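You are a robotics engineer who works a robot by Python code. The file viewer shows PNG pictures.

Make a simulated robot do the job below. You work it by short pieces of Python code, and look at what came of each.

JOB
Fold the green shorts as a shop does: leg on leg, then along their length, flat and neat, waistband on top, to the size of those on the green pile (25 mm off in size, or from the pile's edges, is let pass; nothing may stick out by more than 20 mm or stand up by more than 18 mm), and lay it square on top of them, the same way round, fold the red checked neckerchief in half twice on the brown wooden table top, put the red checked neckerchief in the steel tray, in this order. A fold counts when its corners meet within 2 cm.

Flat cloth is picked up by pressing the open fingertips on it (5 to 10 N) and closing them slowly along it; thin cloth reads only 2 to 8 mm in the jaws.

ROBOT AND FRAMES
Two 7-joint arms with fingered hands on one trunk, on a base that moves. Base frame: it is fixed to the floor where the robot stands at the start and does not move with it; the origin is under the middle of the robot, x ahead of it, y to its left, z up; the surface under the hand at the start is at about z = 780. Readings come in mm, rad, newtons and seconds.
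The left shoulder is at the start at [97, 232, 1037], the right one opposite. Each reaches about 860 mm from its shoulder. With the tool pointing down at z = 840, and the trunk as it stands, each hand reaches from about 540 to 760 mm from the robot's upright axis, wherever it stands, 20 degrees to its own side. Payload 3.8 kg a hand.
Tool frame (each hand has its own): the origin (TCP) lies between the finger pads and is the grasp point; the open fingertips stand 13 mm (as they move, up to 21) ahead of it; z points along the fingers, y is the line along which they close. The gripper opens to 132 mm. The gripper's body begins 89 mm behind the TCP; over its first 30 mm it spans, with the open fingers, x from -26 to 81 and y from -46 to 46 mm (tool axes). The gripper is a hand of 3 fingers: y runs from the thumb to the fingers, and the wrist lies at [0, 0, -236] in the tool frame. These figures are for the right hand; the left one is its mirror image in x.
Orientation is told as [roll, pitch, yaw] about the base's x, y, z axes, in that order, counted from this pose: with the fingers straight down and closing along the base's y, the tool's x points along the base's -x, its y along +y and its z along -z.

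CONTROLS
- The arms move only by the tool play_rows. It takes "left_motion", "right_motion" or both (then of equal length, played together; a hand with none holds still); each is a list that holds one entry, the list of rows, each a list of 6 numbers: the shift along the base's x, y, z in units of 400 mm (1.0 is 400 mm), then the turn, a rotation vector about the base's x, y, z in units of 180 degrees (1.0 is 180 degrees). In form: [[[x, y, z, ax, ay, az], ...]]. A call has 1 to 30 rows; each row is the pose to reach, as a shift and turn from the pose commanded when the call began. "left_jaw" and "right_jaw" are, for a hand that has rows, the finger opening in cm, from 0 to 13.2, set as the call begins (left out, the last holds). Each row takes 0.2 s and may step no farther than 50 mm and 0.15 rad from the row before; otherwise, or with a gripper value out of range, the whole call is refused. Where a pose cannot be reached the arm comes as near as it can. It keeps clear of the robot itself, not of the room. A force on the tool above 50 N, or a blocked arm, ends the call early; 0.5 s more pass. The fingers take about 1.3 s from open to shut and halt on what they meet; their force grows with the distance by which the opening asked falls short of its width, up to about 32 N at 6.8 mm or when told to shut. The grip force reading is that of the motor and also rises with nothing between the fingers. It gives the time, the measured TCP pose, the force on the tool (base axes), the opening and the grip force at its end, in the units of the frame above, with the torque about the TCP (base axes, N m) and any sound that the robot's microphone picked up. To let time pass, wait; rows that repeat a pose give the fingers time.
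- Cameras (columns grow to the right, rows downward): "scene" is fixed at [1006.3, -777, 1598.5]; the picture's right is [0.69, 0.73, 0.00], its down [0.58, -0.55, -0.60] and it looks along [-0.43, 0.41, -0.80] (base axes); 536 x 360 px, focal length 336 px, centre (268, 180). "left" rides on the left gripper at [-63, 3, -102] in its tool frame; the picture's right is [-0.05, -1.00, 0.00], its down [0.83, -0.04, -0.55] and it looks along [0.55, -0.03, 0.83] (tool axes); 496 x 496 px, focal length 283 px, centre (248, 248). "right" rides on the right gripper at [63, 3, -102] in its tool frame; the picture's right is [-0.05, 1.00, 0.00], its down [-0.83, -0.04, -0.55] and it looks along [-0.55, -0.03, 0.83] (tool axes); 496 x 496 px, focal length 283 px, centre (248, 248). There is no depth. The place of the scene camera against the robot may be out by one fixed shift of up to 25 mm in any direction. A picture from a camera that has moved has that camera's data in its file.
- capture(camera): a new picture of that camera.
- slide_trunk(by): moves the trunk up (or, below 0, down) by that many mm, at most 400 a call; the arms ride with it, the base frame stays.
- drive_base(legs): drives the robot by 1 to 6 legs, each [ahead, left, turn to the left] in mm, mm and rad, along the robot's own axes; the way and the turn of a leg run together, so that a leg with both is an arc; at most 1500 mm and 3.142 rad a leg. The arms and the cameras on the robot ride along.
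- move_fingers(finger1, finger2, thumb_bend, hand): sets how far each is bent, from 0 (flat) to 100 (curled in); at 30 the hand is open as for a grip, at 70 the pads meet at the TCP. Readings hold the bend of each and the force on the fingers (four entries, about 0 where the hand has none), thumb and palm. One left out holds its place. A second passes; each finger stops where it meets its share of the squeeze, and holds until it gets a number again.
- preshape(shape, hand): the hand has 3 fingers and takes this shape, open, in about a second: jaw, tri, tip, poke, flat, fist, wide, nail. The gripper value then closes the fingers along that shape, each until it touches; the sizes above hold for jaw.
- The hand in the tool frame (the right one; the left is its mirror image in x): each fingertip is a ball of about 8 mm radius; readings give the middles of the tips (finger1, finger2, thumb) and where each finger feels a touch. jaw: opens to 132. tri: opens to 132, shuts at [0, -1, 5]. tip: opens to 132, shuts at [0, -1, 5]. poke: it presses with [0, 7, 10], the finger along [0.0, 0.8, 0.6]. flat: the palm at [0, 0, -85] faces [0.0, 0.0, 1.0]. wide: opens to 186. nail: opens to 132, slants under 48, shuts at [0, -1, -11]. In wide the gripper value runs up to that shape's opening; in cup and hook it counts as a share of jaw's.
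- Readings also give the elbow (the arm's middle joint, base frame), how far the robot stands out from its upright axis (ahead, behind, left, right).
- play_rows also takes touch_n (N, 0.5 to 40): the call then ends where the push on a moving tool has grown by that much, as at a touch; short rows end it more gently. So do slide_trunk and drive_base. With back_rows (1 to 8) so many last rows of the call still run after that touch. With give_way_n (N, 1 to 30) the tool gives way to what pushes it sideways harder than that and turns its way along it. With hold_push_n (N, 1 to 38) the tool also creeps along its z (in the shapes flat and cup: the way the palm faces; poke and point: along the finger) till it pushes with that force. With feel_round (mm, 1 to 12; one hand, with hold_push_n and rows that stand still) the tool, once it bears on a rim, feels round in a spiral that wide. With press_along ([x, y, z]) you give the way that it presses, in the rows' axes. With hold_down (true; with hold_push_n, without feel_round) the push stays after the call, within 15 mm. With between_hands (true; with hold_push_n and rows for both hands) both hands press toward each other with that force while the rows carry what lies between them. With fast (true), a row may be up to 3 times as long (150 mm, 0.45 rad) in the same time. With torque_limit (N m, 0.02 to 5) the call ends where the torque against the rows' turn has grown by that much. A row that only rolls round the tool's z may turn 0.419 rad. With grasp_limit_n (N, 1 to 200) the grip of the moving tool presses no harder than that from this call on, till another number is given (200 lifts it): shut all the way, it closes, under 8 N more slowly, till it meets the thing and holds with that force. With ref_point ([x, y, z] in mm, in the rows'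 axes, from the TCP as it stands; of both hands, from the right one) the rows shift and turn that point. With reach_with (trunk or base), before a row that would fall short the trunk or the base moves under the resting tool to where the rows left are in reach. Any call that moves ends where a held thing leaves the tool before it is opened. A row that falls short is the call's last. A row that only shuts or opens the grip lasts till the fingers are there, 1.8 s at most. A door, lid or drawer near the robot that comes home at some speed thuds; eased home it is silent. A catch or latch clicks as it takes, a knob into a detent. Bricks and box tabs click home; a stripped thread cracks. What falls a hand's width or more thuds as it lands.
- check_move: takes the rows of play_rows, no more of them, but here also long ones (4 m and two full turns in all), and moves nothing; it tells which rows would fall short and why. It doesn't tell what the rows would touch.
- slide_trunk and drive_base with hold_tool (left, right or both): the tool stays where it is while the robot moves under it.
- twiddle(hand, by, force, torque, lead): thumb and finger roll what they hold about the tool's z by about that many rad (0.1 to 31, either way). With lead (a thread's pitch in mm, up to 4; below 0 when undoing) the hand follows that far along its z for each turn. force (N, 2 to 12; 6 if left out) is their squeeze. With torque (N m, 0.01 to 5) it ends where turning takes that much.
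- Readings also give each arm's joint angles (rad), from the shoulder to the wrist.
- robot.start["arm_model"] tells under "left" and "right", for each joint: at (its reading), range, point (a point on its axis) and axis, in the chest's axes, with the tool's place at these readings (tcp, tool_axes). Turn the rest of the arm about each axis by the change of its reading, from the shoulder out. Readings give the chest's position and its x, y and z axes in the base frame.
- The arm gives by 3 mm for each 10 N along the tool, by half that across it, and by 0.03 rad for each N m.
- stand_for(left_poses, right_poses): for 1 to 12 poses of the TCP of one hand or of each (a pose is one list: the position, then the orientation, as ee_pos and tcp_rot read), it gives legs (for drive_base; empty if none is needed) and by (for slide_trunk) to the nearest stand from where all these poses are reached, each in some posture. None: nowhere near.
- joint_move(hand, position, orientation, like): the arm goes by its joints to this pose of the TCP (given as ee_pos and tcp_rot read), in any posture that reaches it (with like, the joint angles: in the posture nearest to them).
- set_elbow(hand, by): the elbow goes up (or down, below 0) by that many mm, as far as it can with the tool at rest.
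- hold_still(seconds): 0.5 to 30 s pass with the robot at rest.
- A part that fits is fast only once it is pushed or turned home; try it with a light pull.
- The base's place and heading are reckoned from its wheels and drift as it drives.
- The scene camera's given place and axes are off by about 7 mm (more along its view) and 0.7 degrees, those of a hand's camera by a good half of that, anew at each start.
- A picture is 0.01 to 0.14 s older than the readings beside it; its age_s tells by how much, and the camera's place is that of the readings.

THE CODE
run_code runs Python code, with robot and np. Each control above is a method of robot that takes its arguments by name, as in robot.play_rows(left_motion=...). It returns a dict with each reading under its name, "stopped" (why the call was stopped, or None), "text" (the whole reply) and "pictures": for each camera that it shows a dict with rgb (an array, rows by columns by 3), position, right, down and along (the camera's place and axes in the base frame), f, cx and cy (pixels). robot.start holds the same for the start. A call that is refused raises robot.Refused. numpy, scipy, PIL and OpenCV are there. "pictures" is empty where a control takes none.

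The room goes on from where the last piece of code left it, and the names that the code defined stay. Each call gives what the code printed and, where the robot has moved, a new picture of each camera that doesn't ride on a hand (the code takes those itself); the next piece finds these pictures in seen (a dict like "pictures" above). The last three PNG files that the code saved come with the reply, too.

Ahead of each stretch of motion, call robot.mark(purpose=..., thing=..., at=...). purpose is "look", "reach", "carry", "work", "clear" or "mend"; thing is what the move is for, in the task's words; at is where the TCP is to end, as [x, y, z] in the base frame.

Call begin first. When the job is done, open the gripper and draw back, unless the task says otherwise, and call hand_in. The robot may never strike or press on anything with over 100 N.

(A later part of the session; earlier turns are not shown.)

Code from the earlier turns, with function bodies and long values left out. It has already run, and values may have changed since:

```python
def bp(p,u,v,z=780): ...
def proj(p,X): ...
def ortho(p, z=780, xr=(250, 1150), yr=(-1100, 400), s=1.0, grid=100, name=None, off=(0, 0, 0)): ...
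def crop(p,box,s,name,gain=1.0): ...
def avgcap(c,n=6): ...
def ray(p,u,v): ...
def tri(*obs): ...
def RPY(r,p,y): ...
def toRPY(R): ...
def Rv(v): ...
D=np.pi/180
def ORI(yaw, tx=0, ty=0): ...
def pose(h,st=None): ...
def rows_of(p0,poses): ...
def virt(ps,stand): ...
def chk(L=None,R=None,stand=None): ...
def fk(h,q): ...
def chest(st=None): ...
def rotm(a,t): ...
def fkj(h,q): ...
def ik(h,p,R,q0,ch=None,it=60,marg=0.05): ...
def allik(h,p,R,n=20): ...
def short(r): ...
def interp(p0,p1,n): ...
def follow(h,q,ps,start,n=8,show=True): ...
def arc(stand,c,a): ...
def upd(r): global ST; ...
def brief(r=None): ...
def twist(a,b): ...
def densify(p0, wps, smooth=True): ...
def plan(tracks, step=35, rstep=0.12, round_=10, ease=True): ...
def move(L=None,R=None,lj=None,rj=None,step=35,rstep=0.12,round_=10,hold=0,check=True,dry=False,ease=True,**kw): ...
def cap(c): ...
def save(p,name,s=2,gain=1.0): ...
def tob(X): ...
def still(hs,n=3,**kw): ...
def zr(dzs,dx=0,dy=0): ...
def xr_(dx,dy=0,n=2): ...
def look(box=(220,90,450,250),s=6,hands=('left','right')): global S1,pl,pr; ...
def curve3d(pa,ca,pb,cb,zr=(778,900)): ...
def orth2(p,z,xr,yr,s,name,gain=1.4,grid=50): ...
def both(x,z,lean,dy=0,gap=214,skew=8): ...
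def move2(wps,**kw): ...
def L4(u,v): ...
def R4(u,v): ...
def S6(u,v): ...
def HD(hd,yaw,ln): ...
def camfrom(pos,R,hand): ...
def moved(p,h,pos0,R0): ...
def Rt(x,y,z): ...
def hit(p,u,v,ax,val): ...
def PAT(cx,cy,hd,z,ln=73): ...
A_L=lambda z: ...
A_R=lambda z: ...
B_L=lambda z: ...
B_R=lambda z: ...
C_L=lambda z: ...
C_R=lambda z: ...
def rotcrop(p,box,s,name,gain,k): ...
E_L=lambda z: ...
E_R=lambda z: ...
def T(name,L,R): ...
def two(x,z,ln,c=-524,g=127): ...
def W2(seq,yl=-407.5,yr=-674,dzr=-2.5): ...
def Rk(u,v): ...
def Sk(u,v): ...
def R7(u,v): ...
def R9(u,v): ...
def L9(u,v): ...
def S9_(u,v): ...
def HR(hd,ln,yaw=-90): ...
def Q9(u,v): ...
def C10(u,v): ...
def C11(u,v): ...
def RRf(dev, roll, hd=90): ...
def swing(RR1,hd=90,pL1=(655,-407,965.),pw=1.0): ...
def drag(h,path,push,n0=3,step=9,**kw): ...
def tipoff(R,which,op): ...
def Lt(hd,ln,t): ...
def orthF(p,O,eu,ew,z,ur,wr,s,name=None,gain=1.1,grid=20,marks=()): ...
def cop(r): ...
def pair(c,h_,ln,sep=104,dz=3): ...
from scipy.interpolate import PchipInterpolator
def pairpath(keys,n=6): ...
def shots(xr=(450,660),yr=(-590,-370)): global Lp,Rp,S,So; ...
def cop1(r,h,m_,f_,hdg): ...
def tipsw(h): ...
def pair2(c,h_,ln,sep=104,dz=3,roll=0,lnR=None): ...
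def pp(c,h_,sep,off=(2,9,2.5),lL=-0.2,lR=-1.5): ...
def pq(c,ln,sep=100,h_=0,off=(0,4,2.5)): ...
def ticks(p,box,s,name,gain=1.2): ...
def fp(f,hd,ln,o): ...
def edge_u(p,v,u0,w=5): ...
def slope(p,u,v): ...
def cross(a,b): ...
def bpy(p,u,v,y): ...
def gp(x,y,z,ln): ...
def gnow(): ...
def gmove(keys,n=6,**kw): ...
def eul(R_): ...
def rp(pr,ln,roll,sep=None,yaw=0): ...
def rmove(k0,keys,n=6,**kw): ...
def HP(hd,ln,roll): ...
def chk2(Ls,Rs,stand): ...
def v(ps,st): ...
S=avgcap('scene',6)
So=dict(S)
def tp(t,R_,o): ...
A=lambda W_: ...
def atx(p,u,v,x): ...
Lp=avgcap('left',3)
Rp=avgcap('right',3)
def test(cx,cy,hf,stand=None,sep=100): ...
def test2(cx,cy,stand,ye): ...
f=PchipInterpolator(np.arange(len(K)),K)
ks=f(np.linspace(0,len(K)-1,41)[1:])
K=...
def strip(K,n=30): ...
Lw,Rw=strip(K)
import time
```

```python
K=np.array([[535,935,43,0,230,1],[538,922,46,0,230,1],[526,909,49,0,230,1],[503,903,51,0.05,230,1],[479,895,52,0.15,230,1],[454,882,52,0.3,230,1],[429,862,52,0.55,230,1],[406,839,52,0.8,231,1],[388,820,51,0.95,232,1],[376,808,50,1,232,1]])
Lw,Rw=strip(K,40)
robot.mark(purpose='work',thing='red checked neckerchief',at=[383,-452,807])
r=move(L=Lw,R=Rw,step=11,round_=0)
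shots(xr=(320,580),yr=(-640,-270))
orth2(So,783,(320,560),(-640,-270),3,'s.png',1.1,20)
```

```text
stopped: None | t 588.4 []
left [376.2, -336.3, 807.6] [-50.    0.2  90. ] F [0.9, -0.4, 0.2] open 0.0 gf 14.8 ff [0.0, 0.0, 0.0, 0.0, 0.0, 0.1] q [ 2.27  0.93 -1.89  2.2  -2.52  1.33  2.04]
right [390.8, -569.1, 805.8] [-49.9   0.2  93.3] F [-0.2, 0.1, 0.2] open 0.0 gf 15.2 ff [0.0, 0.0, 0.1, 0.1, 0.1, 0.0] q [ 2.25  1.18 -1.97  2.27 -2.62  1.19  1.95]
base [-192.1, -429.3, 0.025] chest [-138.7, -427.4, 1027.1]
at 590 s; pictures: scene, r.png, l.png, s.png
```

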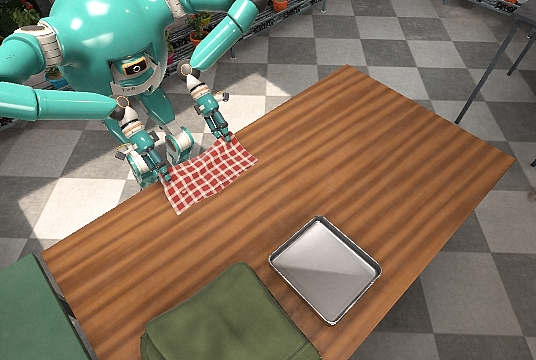

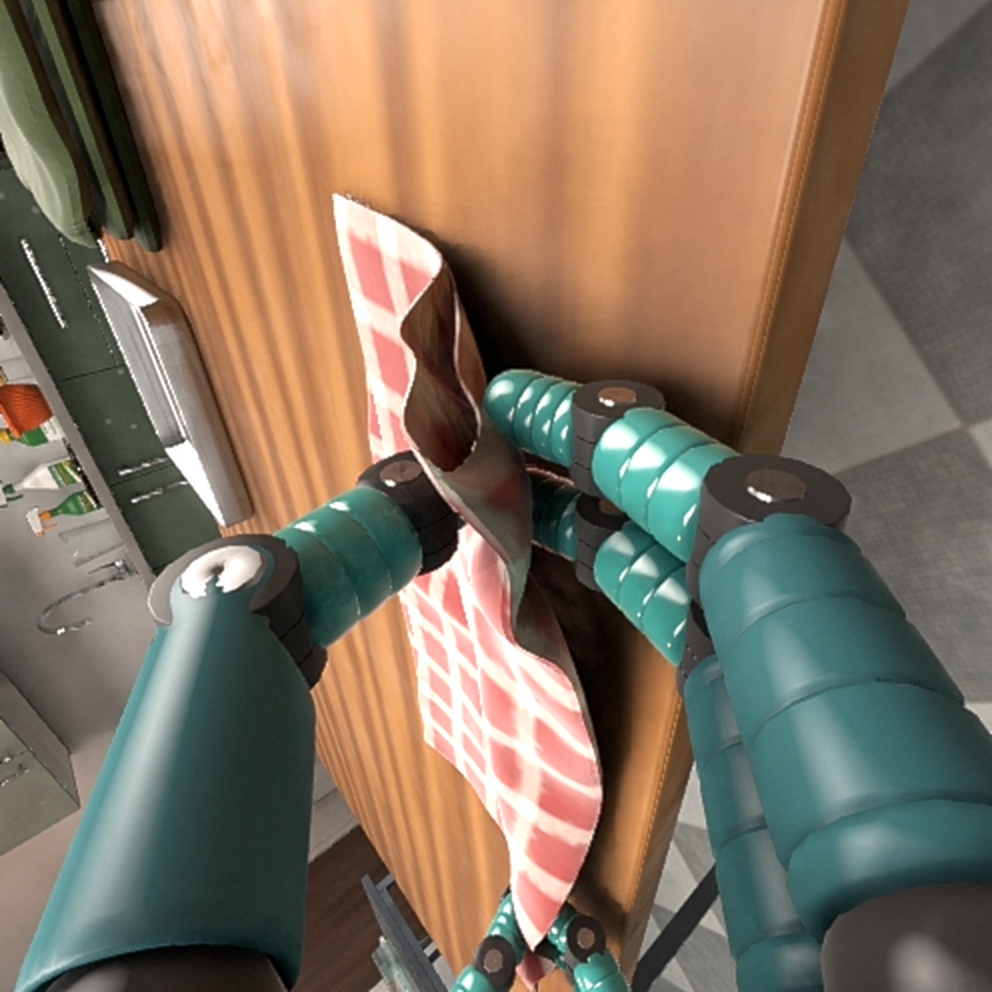

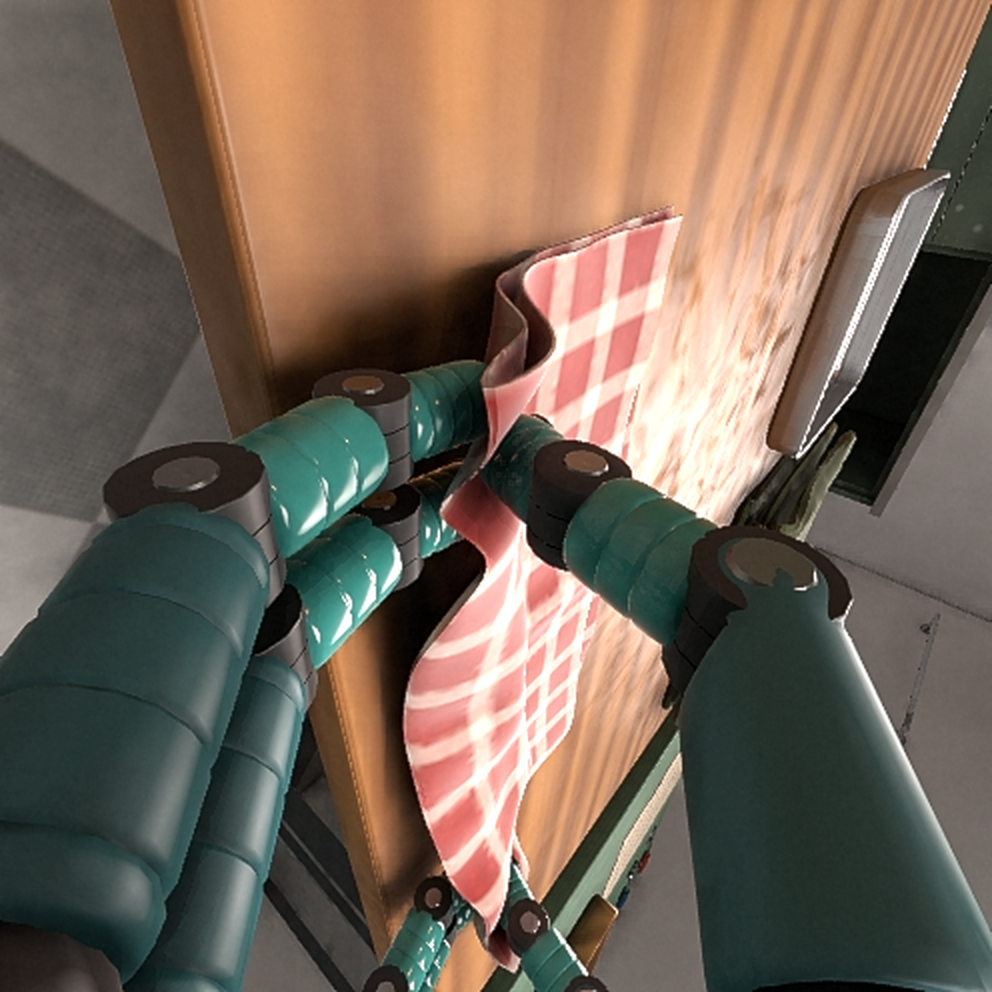

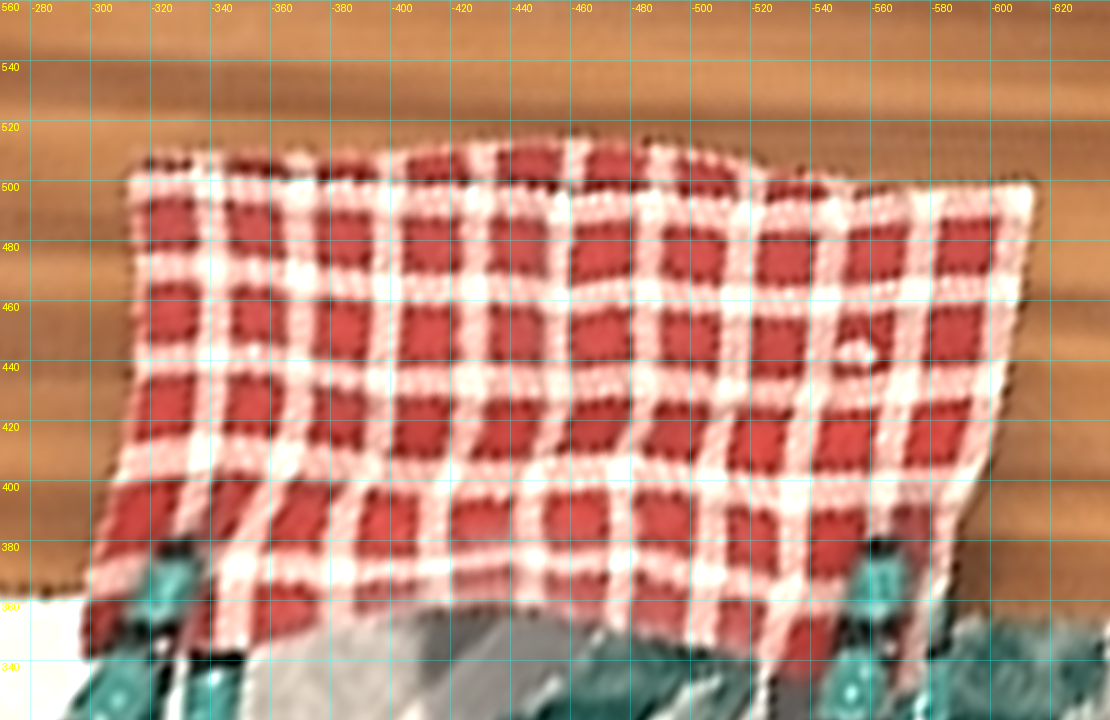

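```python
ticks(Rp,(195,270,315,480),5,'a.png',0.9)
ticks(Lp,(190,270,310,480),5,'b.png',0.9)
```

```text
at 590 s; pictures: a.png, b.png
```

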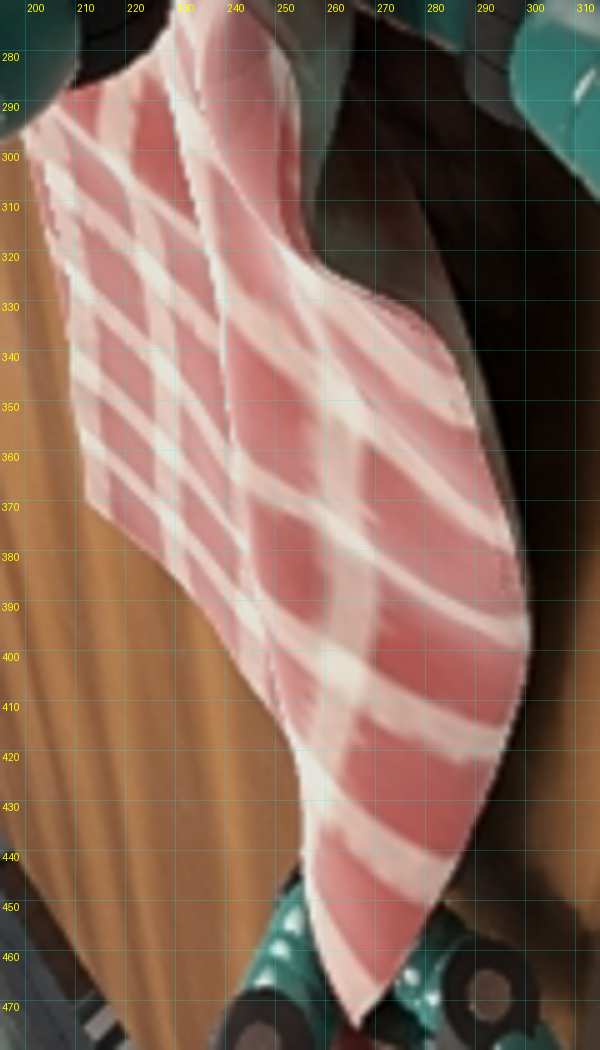

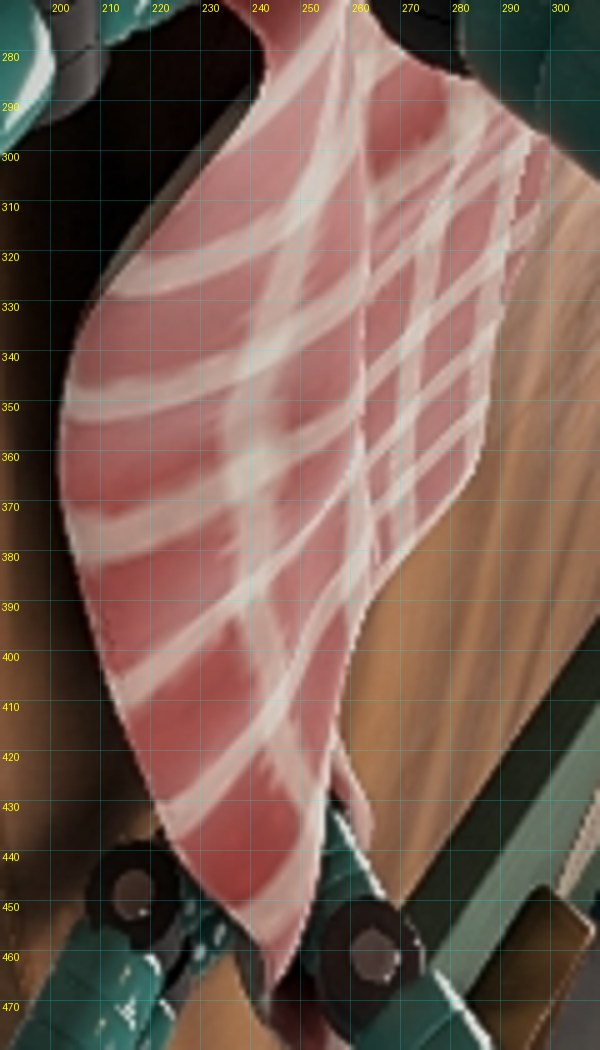

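```python
Lq=dict(Lp); Lq['position']=np.array(Lp['position'])-[0,7,2]
for k,e1,e2,c1,c2 in [(3,(212,326),(284,447),(248,312),(257,428)),(4,(202,351),(295,418),(243,340),(263,404)),(5,(205,380),(301,397),(240,363),(264,377)),(6,(213,409),(296,377),(241,388),(263,353)),(7,(223,434),(288,352),(246,410),(257,328))]:
    a,ra=tri((Lq,*e1),(Rp,*e2)); b,rb=tri((Lq,*c1),(Rp,*c2)); print(k,a,ra,b,rb,round(np.linalg.norm(a-b),1))
```

```text
3 [ 362.8 -394.   797.6] [0.5, 0.5] [ 384.4 -395.9  804.2] [1.2, 1.2] 22.7
4 [ 363.9 -424.1  787.8] [0.8, 0.8] [ 385.8 -425.   799.3] [0.2, 0.2] 24.8
5 [ 363.7 -454.1  787.7] [0.3, 0.3] [ 388.4 -454.3  796.4] [0.0, 0.0] 26.2
6 [ 364.8 -483.3  794.1] [0.3, 0.3] [ 388.6 -483.3  798.3] [0.3, 0.3] 24.2
7 [ 366.8 -512.4  801.7] [0.1, 0.1] [ 389.6 -510.   803.2] [0.9, 0.9] 23.0
at 590 s; pictures: none, as the robot has not moved
```

```python
pl,Rl=pose('left');pr,Rr=pose('right')
d=[(0,0,2),(-1,0,4),(-6,0,4.5),(-16,0,4.5),(-28,0,4),(-40,0,4),(-52,0,6),(-60,0,16),(-62,0,34)]
rows=[[x/400,y/400,z/400,0,0,0] for x,y,z in d]
c=robot.check_move(left_motion=[rows],right_motion=[rows]); print(short(c))
if 'every row' in c['text']:
    robot.mark(purpose='clear',thing='red checked neckerchief',at=[321,-452,841])
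    r=upd(robot.play_rows(left_motion=[rows],right_motion=[rows],left_jaw=2.8,right_jaw=2.8)); brief(r)
    shots(xr=(320,580),yr=(-640,-270))
    orth2(So,783,(320,560),(-640,-270),3,'s.png',1.1,20)
```

```text
every row is in reach
stopped: None | t 595.4 []
left [314.1, -336.1, 842.3] [-49.9   0.3  90. ] F [0.5, -0.6, 0.3] open 28.8 gf 0.0 ff [0.0, 0.0, 0.0, 0.0, 0.0, 0.0] q [ 2.36  0.95 -1.85  2.42 -2.42  1.48  2.14]
right [328.3, -569.7, 838.9] [-49.9   0.1  93.3] F [-0.1, -0.1, 0.0] open 28.6 gf 0.2 ff [0.0, 0.0, 0.0, 0.0, 0.0, 0.0] q [ 2.34  1.24 -1.95  2.51 -2.55  1.35  2.01]
base [-192.1, -429.3, 0.025] chest [-138.4, -427.7, 1025.8]
at 595 s; pictures: scene, r.png, l.png, s.png
```

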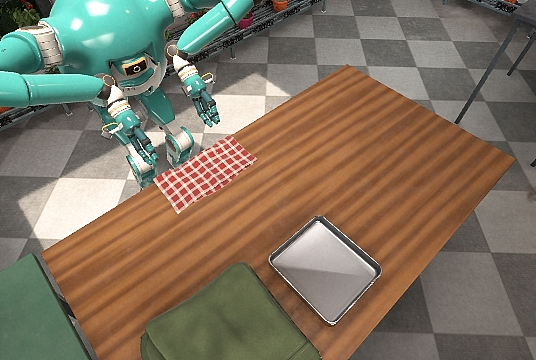

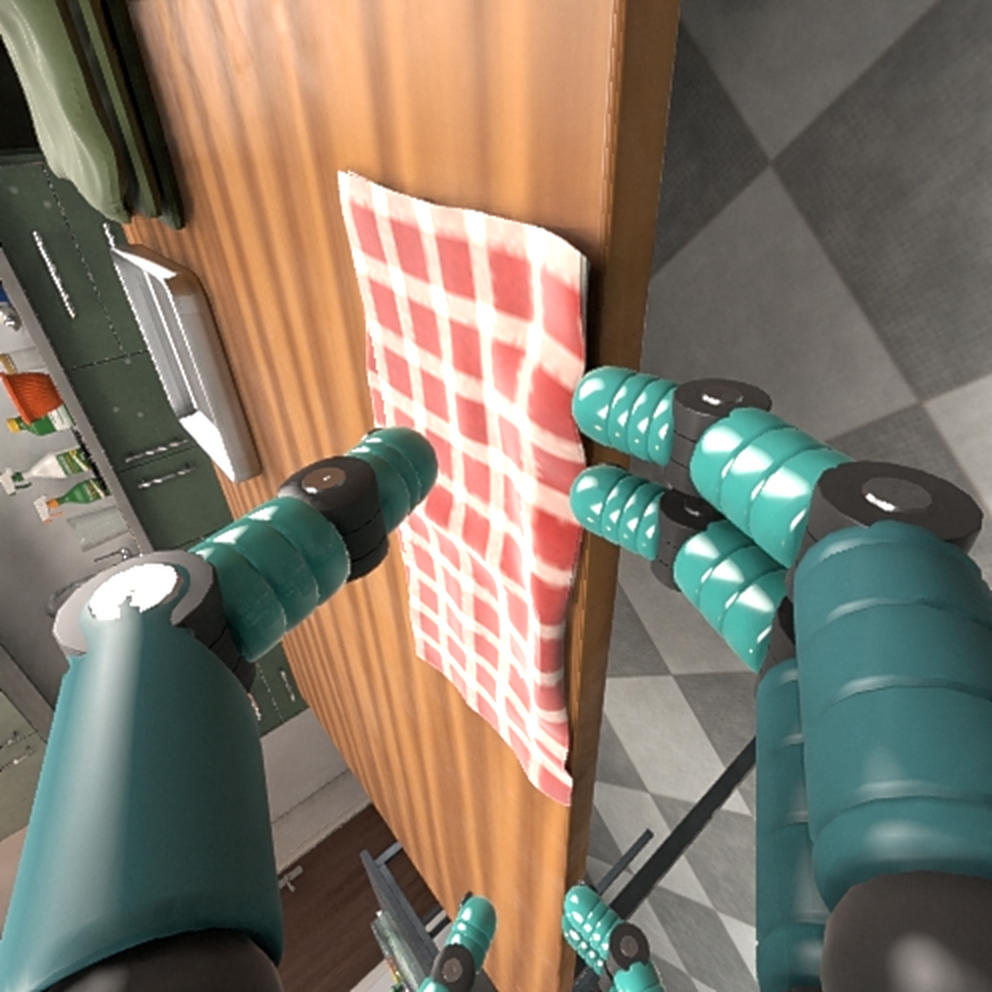

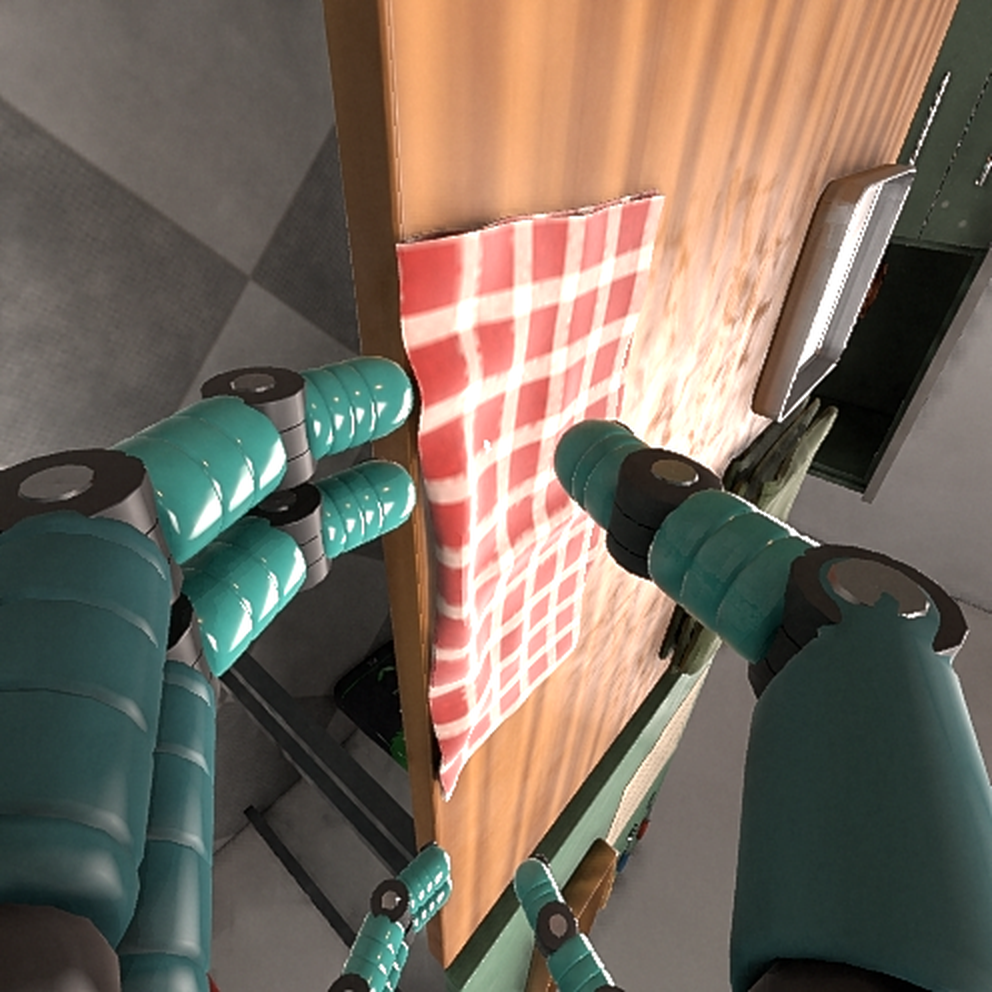

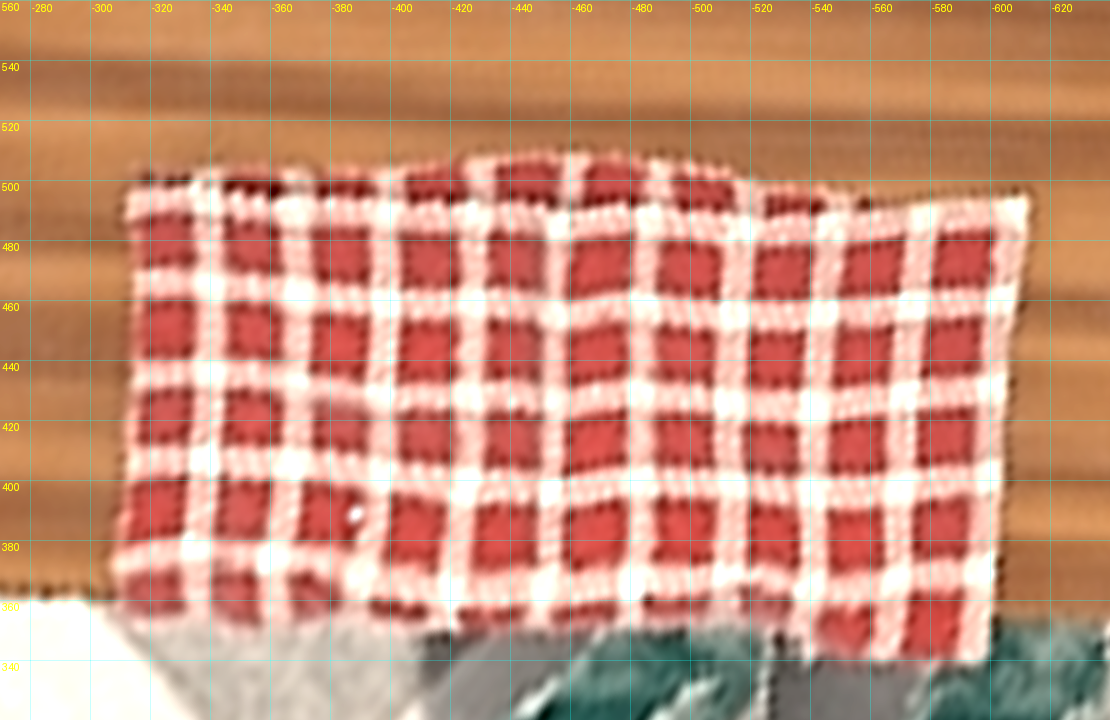

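```python
ticks(Rp,(160,75,310,410),4,'a.png',0.85)
ticks(Lp,(190,85,340,410),4,'b.png',0.85)
```

```text
at 595 s; pictures: a.png, b.png
```

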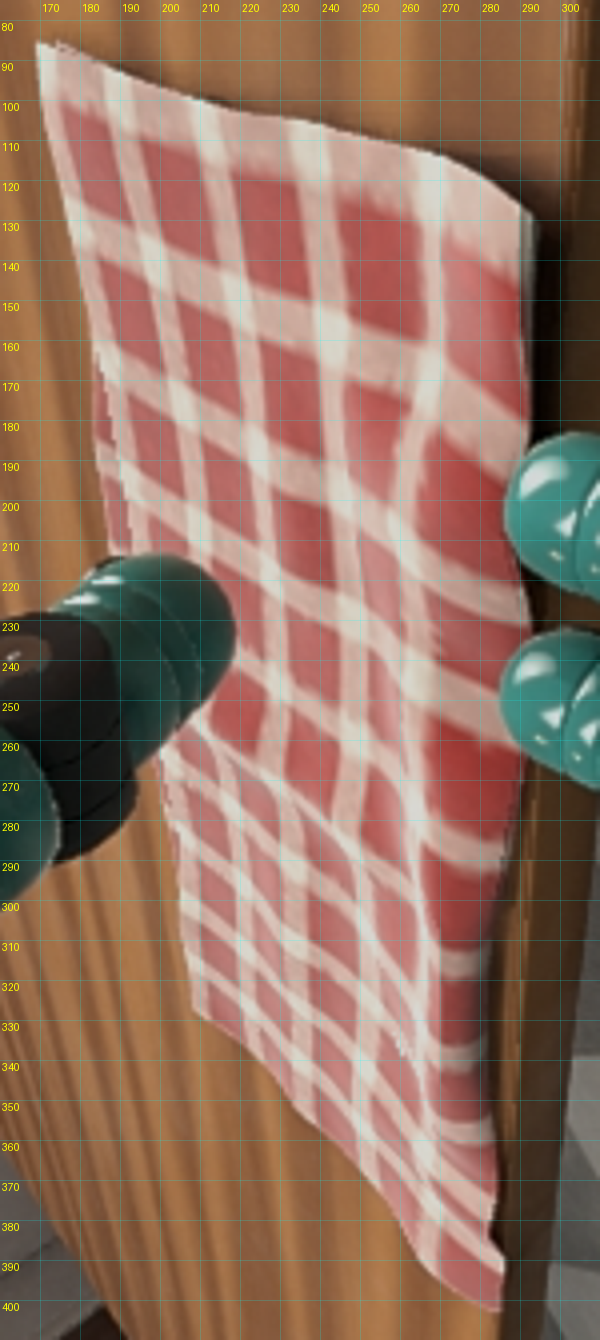

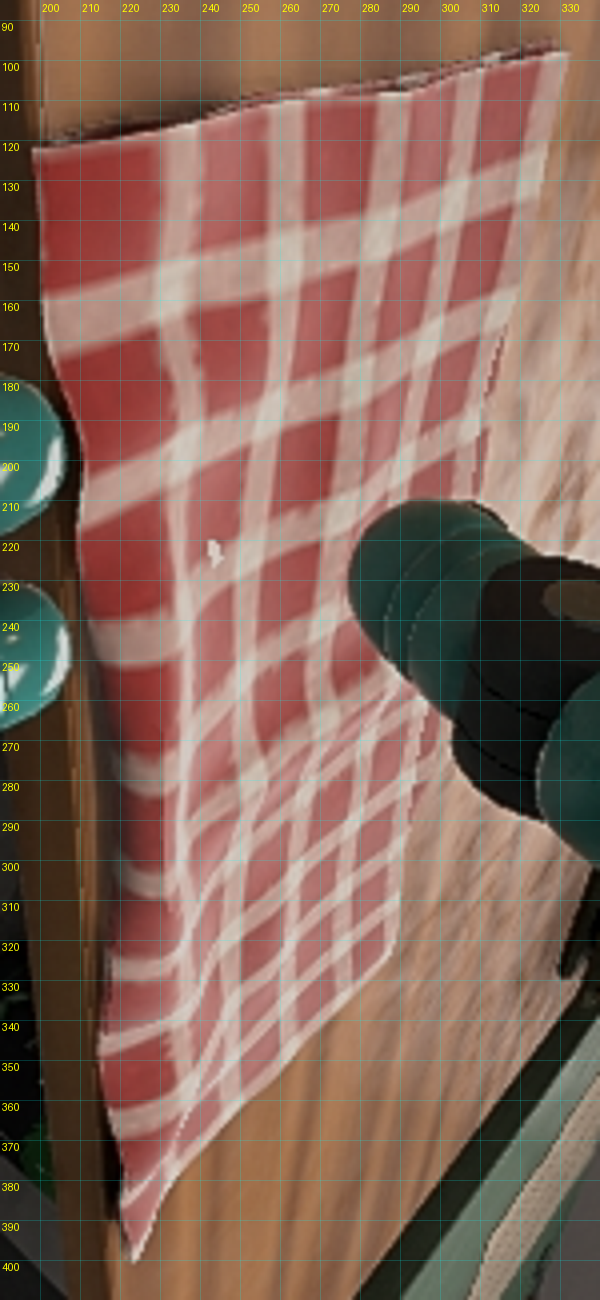

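```python
Lq=dict(Lp); Lq['position']=np.array(Lp['position'])-[0,7,2]
LL={1:[(202,167),(235,158),(261,149),(285,141)],2:[(210,211),(237,197),(256,189),(279,180)],3:[(213,245),(235,240),(252,225),(273,214)],4:[(219,278),(236,270),(250,251),(270,242)],5:[(219,304),(236,294),(254,279),(271,266)],6:[(218,327),(237,317),(248,297),(266,283)],7:[(215,347),(236,337),(247,318),(262,303)],8:[(218,367),(235,357),(247,336),(263,322)]}
RR={8:[(292,227),(262,208),(245,197),(224,188)],7:[(290,257),(264,243),(248,228),(228,219)],6:[(286,290),(264,279),(248,258),(229,248)],5:[(281,316),(264,305),(247,286),(229,273)],4:[(280,340),(267,333),(251,305),(234,293)],3:[(283,358),(266,348),(252,326),(235,312)],2:[(283,376),(265,362),(251,343),(234,328)],1:[(286,392),(265,375),(252,359),(235,343)]}
for k in range(1,9): print(k,[ (lambda t:(t[0].round().astype(int).tolist(),t[1][0]))(tri((Lq,*a),(Rp,*b))) for a,b in zip(LL[k],RR[k])])
print('left far',tri((Lq,332,98.5),(Rp,208,328)),'left D',tri((Lq,198,122),(Rp,285,402)))
print('right far',tri((Lq,287,322),(Rp,169,86)),'right D',tri((Lq,223.5,400),(Rp,292,128)))
```

```text
1 [([346, -336, 776], 0.2), ([374, -335, 779], 0.9), ([400, -334, 778], 0.8), ([431, -333, 779], 0.2)]
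2 [([350, -366, 779], 0.1), ([374, -362, 781], 0.1), ([400, -364, 778], 0.3), ([429, -364, 779], 0.3)]
3 [([352, -394, 779], 0.2), ([370, -395, 784], 0.2), ([398, -396, 778], 0.3), ([426, -395, 779], 0.1)]
4 [([354, -423, 783], 0.2), ([368, -422, 787], 0.7), ([401, -424, 776], 0.6), ([426, -424, 779], 0.2)]
5 [([356, -453, 782], 0.6), ([374, -453, 785], 0.4), ([401, -454, 782], 0.4), ([428, -453, 782], 0.2)]
6 [([355, -482, 781], 0.1), ([375, -482, 785], 0.3), ([404, -482, 776], 1.0), ([430, -480, 778], 0.4)]
7 [([355, -513, 778], 1.0), ([378, -515, 783], 0.0), ([404, -514, 776], 0.4), ([430, -510, 776], 0.8)]
8 [([354, -540, 782], 0.0), ([377, -546, 785], 1.0), ([404, -542, 778], 0.6), ([431, -540, 779], 0.2)]
left far (array([ 492. , -305.5,  782. ]), [0.6, 0.6]) left D (array([ 346.4, -311.3,  774.7]), [0.2, 0.2])
right far (array([ 507.1, -607.1,  775. ]), [0.8, 0.8]) right D (array([ 356.2, -600.7,  786.8]), [0.6, 0.6])
at 595 s; pictures: none, as the robot has not moved
```

```python
robot.mark(purpose='reach',thing='red checked neckerchief',at=[420,-457,850])
r=upd(robot.drive_base(legs=[[56,-1.5,0]])); brief(r)
def pp2(xn,xf,y,z,h_=-90,toe=2.0,zl=None,yl=None):
    # vertical pair at heading h_, left far / right near, toed in a little
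    u_=np.array([np.cos(h_*D),np.sin(h_*D),0])
    RL=Rv(-u_*toe*D)@HD(h_,90,-0.8); RR=Rv(u_*toe*D)@HD(h_,90,-0.8)
    return (np.array([xf+2,(y+8) if yl is None else yl,(z+2) if zl is None else zl]),RL),(np.array([xn,y,z],float),RR)
a,b=pp2(368,473,-457,850); print(a[1][:,2],b[1][:,2])
```

```text
stopped: None | t 596.6 []
left [369.4, -335.2, 841.6] [-49.7   0.3  90.1] F [1.0, -0.4, 0.3] open 28.8 gf 0.0 ff [0.1, 0.0, 0.0, 0.0, 0.0, 0.0] q [ 2.36  0.95 -1.85  2.42 -2.42  1.48  2.14]
right [383.8, -568.3, 838.4] [-49.9   0.1  93.3] F [-0.1, -0.1, 0.1] open 28.6 gf 0.1 ff [0.0, 0.0, 0.0, 0.0, 0.1, 0.0] q [ 2.34  1.24 -1.95  2.51 -2.56  1.35  2.01]
base [-136.8, -428.3, 0.024] chest [-83.0, -426.9, 1025.8]
[-0.03489609  0.01396218 -0.99929341] [ 0.03489609  0.01396218 -0.99929341]
at 597 s; pictures: scene
```

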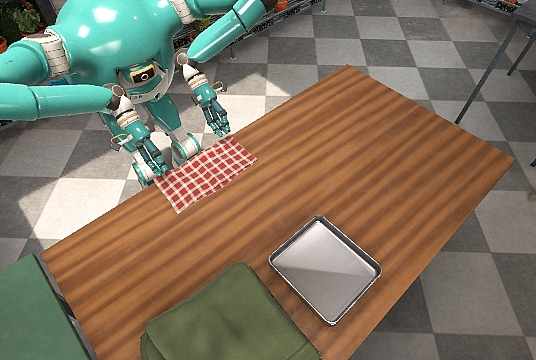

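```python
a,b=pp2(366,473,-457,832)
Lw=A([((410,-350,862),HD(-20,90,35)),((450,-385,868),HD(-48,90,18)),((472,-425,858),HD(-75,90,5))])+[a]
Rw=A([((380,-548,856),HD(-18,90,35)),((372,-520,864),HD(-47,90,18)),((364,-482,855),HD(-75,90,5))])+[b]
robot.mark(purpose='reach',thing='red checked neckerchief',at=[420,-457,832])
r=move(L=Lw,R=Rw,step=25,rstep=0.12,lj=5.6,rj=5.6)
if r: shots(xr=(320,580),yr=(-640,-270)); print(tipsw('left'),tipsw('right'))
```

```text
stopped: None | t 600.3 []
left [474.3, -449.0, 834.3] [0.6 2.1 0.1] F [-1.2, -1.7, -3.0] open 55.9 gf 0.0 ff [0.0, 0.0, 0.1, 0.1, 0.0, 0.0] q [ 2.32  0.42 -1.68  0.87 -1.16  1.49 -0.7 ]
right [365.7, -457.3, 832.1] [ 0.9 -1.8  0. ] F [-2.3, -0.8, -0.6] open 55.9 gf 0.0 ff [0.1, 0.1, 0.0, 0.0, 0.0, 0.1] q [ 2.33  0.89 -1.63  1.78 -1.33  1.33  2.94]
base [-136.5, -428.3, 0.024] chest [-83.4, -427.1, 1025.2]
[[ 486.3 -413.   829.1]
 [ 462.3 -412.   830.9]
 [ 473.8 -486.5  830.6]] [[ 353.8 -421.5  827.6]
 [ 378.2 -421.3  827.7]
 [ 365.1 -494.4  827.2]]
at 600 s; pictures: scene, r.png, l.png, s.png
```

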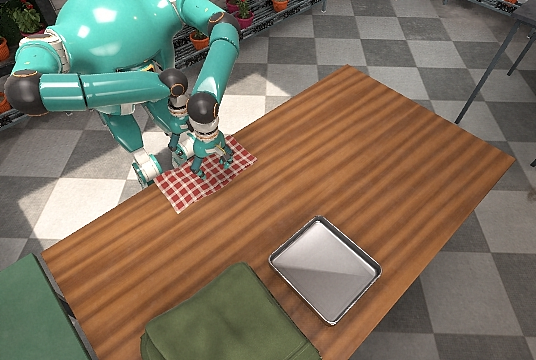

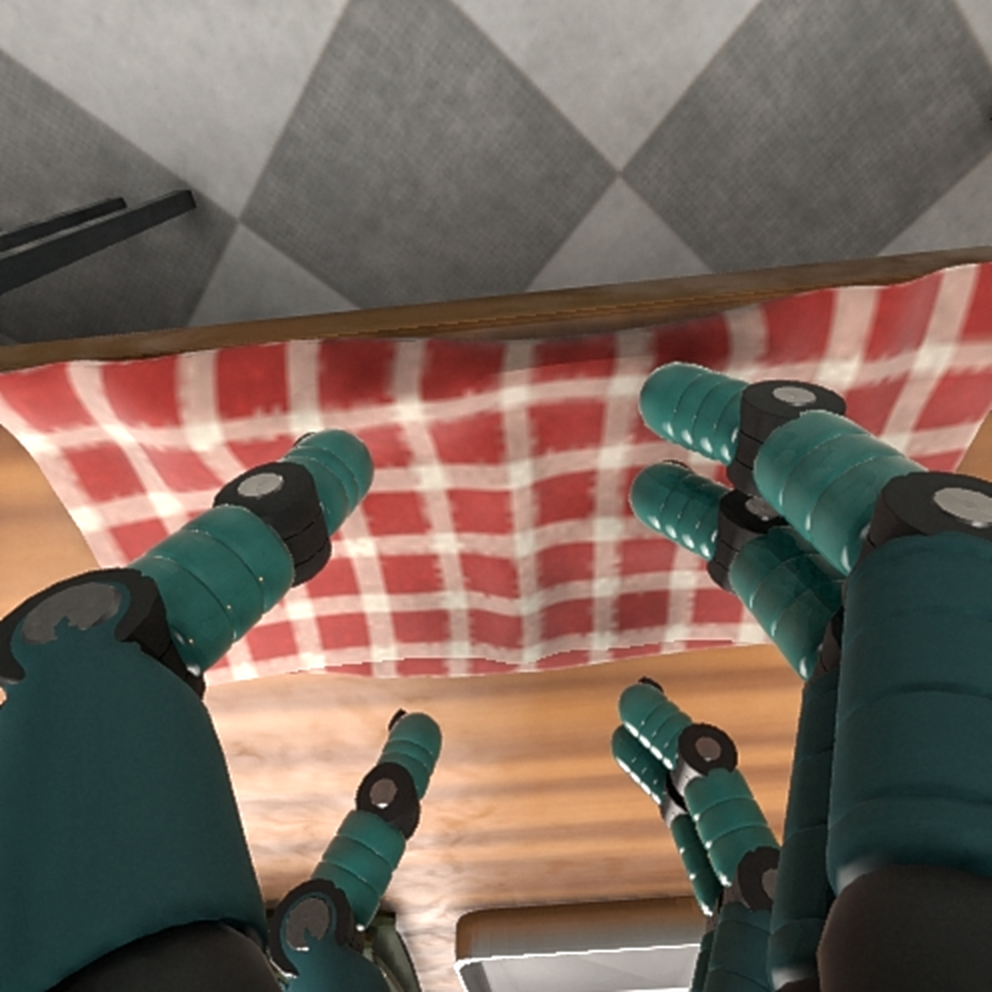

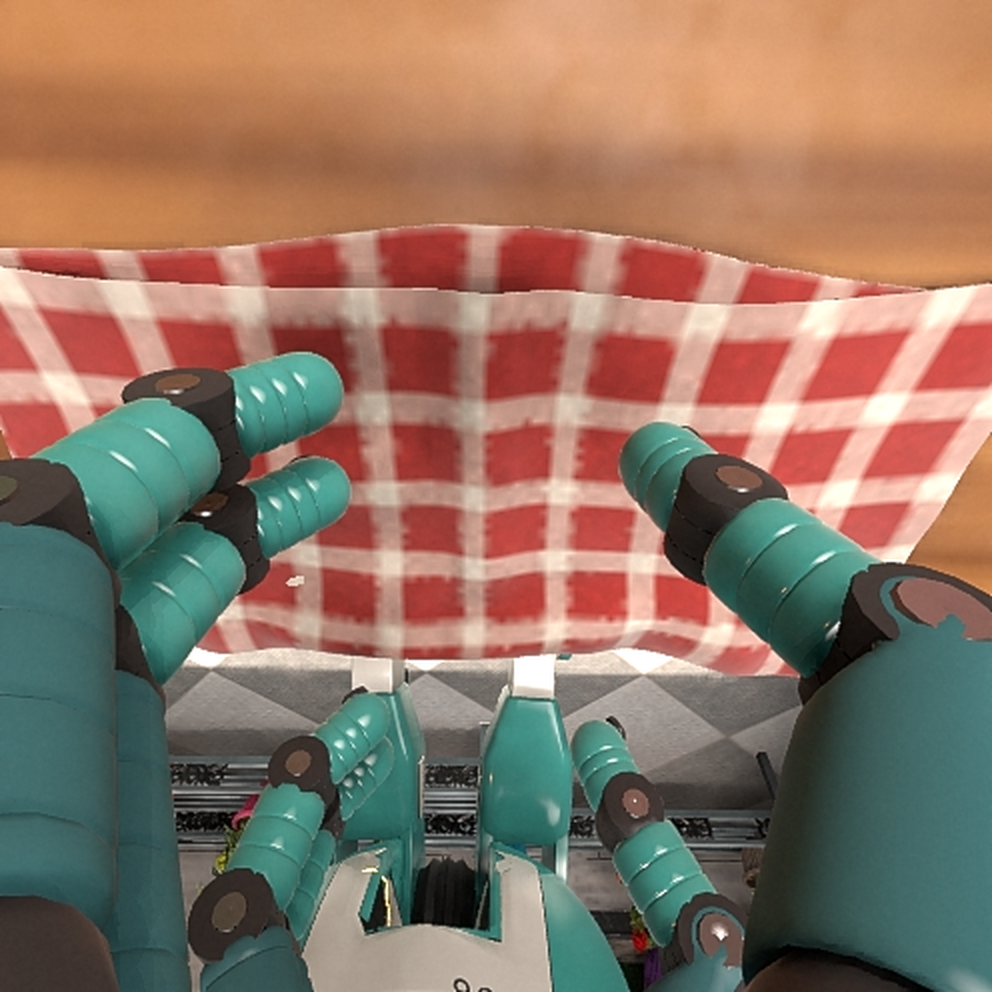

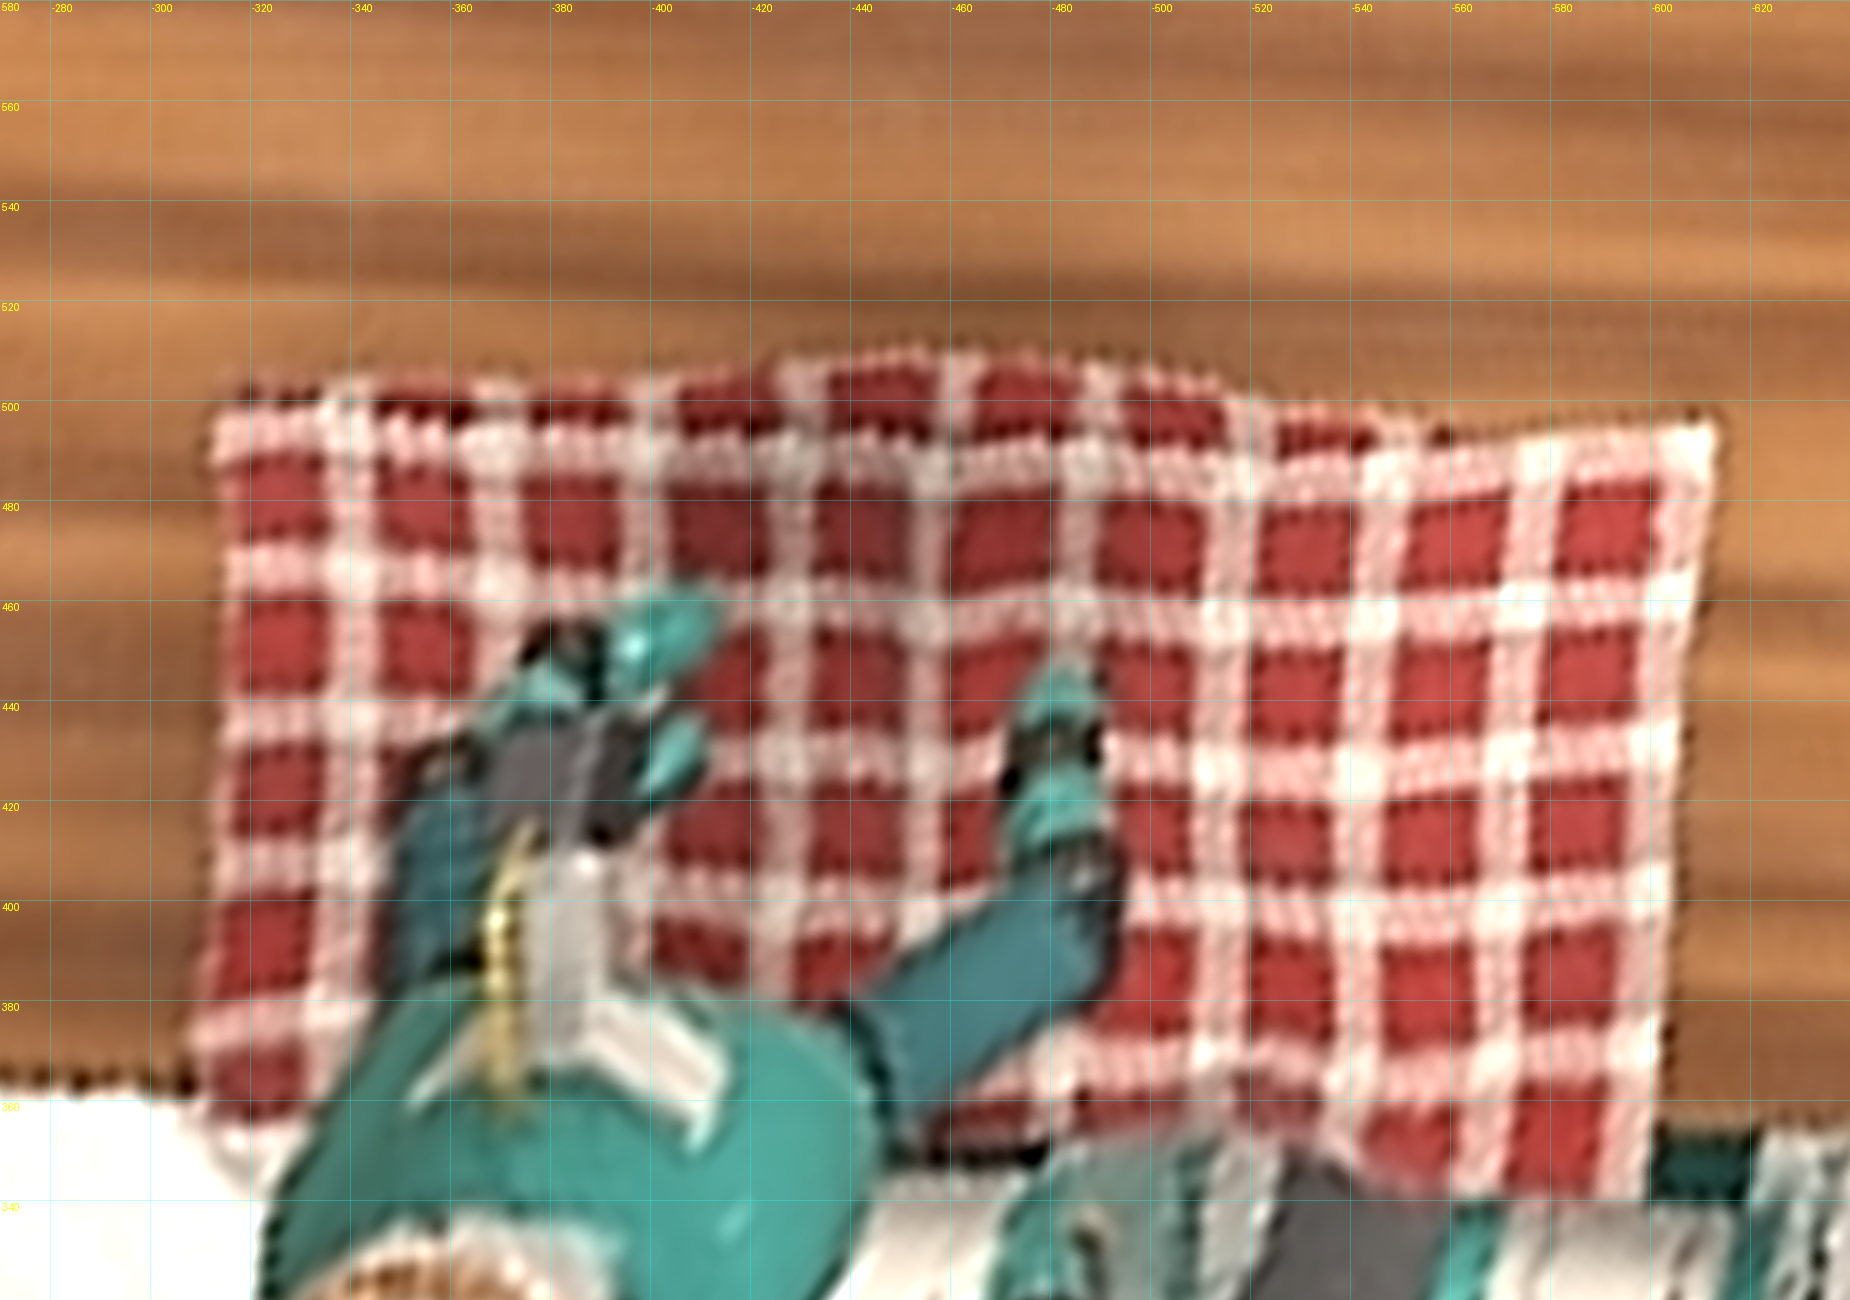

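```python
orth2(Rp,781,(325,470),(-620,-300),4,'a.png',1.3,10)
orth2(Lp,783,(400,530),(-610,-290),4,'b.png',1.2,10)
Lq=dict(Lp); Lq['position']=np.array(Lp['position'])-[2,8,2]
# stripe s5 crossings: right pixel, left pixel
for nm,a,b in [('a',(258,197),(241,320)),('b',(262,241),(238,283)),('c',(263,274),(238,248)),('d',(265,303),(238,204)),('e',(265,327),(238,154))]:
    print(nm,tri((Rp,*a),(Lq,*b)))
for nm,a,b in [('a4',(316,192),(196,317)),('b4',(306,233),(194,281)),('c4',(304,267),(190,246)),('a6',(204,206),(277,317)),('b6',(215,239),(280,282)),('c6',(222,273),(283,247)),('d6',(226,301),(287,205))]:
    print(nm,tri((Rp,*a),(Lq,*b)))
print('table edge R',[bp(Rp,u,v,777).round(1) for u,v in [(200,163),(260,158),(320,153)]])
print('fold bottom R',[bp(Rp,u,v,778).round(1) for u,v in [(205,169),(260,171),(318,165)]])
```

```text
a (array([ 367.7, -454. ,  789.8]), [3.1, 3.1])
b (array([ 400.6, -451.4,  784.3]), [2.1, 2.1])
c (array([ 429.7, -450.8,  782.3]), [1.7, 1.7])
d (array([ 460.6, -449.7,  780.4]), [1.6, 1.6])
e (array([ 489.9, -449.4,  779.5]), [0.9, 0.9])
a4 (array([ 367. , -420.9,  788.6]), [1.8, 1.8])
b4 (array([ 398.1, -421.5,  781.7]), [0.3, 0.3])
c4 (array([ 427.5, -420.4,  779.7]), [0.1, 0.1])
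a6 (array([ 372.1, -482.8,  788.6]), [1.4, 1.4])
b6 (array([ 400.2, -481.4,  780.3]), [2.2, 2.2])
c6 (array([ 430.2, -480.1,  778.9]), [2.1, 2.1])
d6 (array([ 460.2, -479.5,  777. ]), [1.5, 1.5])
table edge R [array([ 351.4, -481.9,  777. ]), array([ 350.6, -448.7,  777. ]), array([ 349.7, -416. ,  777. ])]
fold bottom R [array([ 354.6, -479.5,  778. ]), array([ 357.5, -449. ,  778. ]), array([ 356. , -416.7,  778. ])]
at 600 s; pictures: a.png, b.png
```

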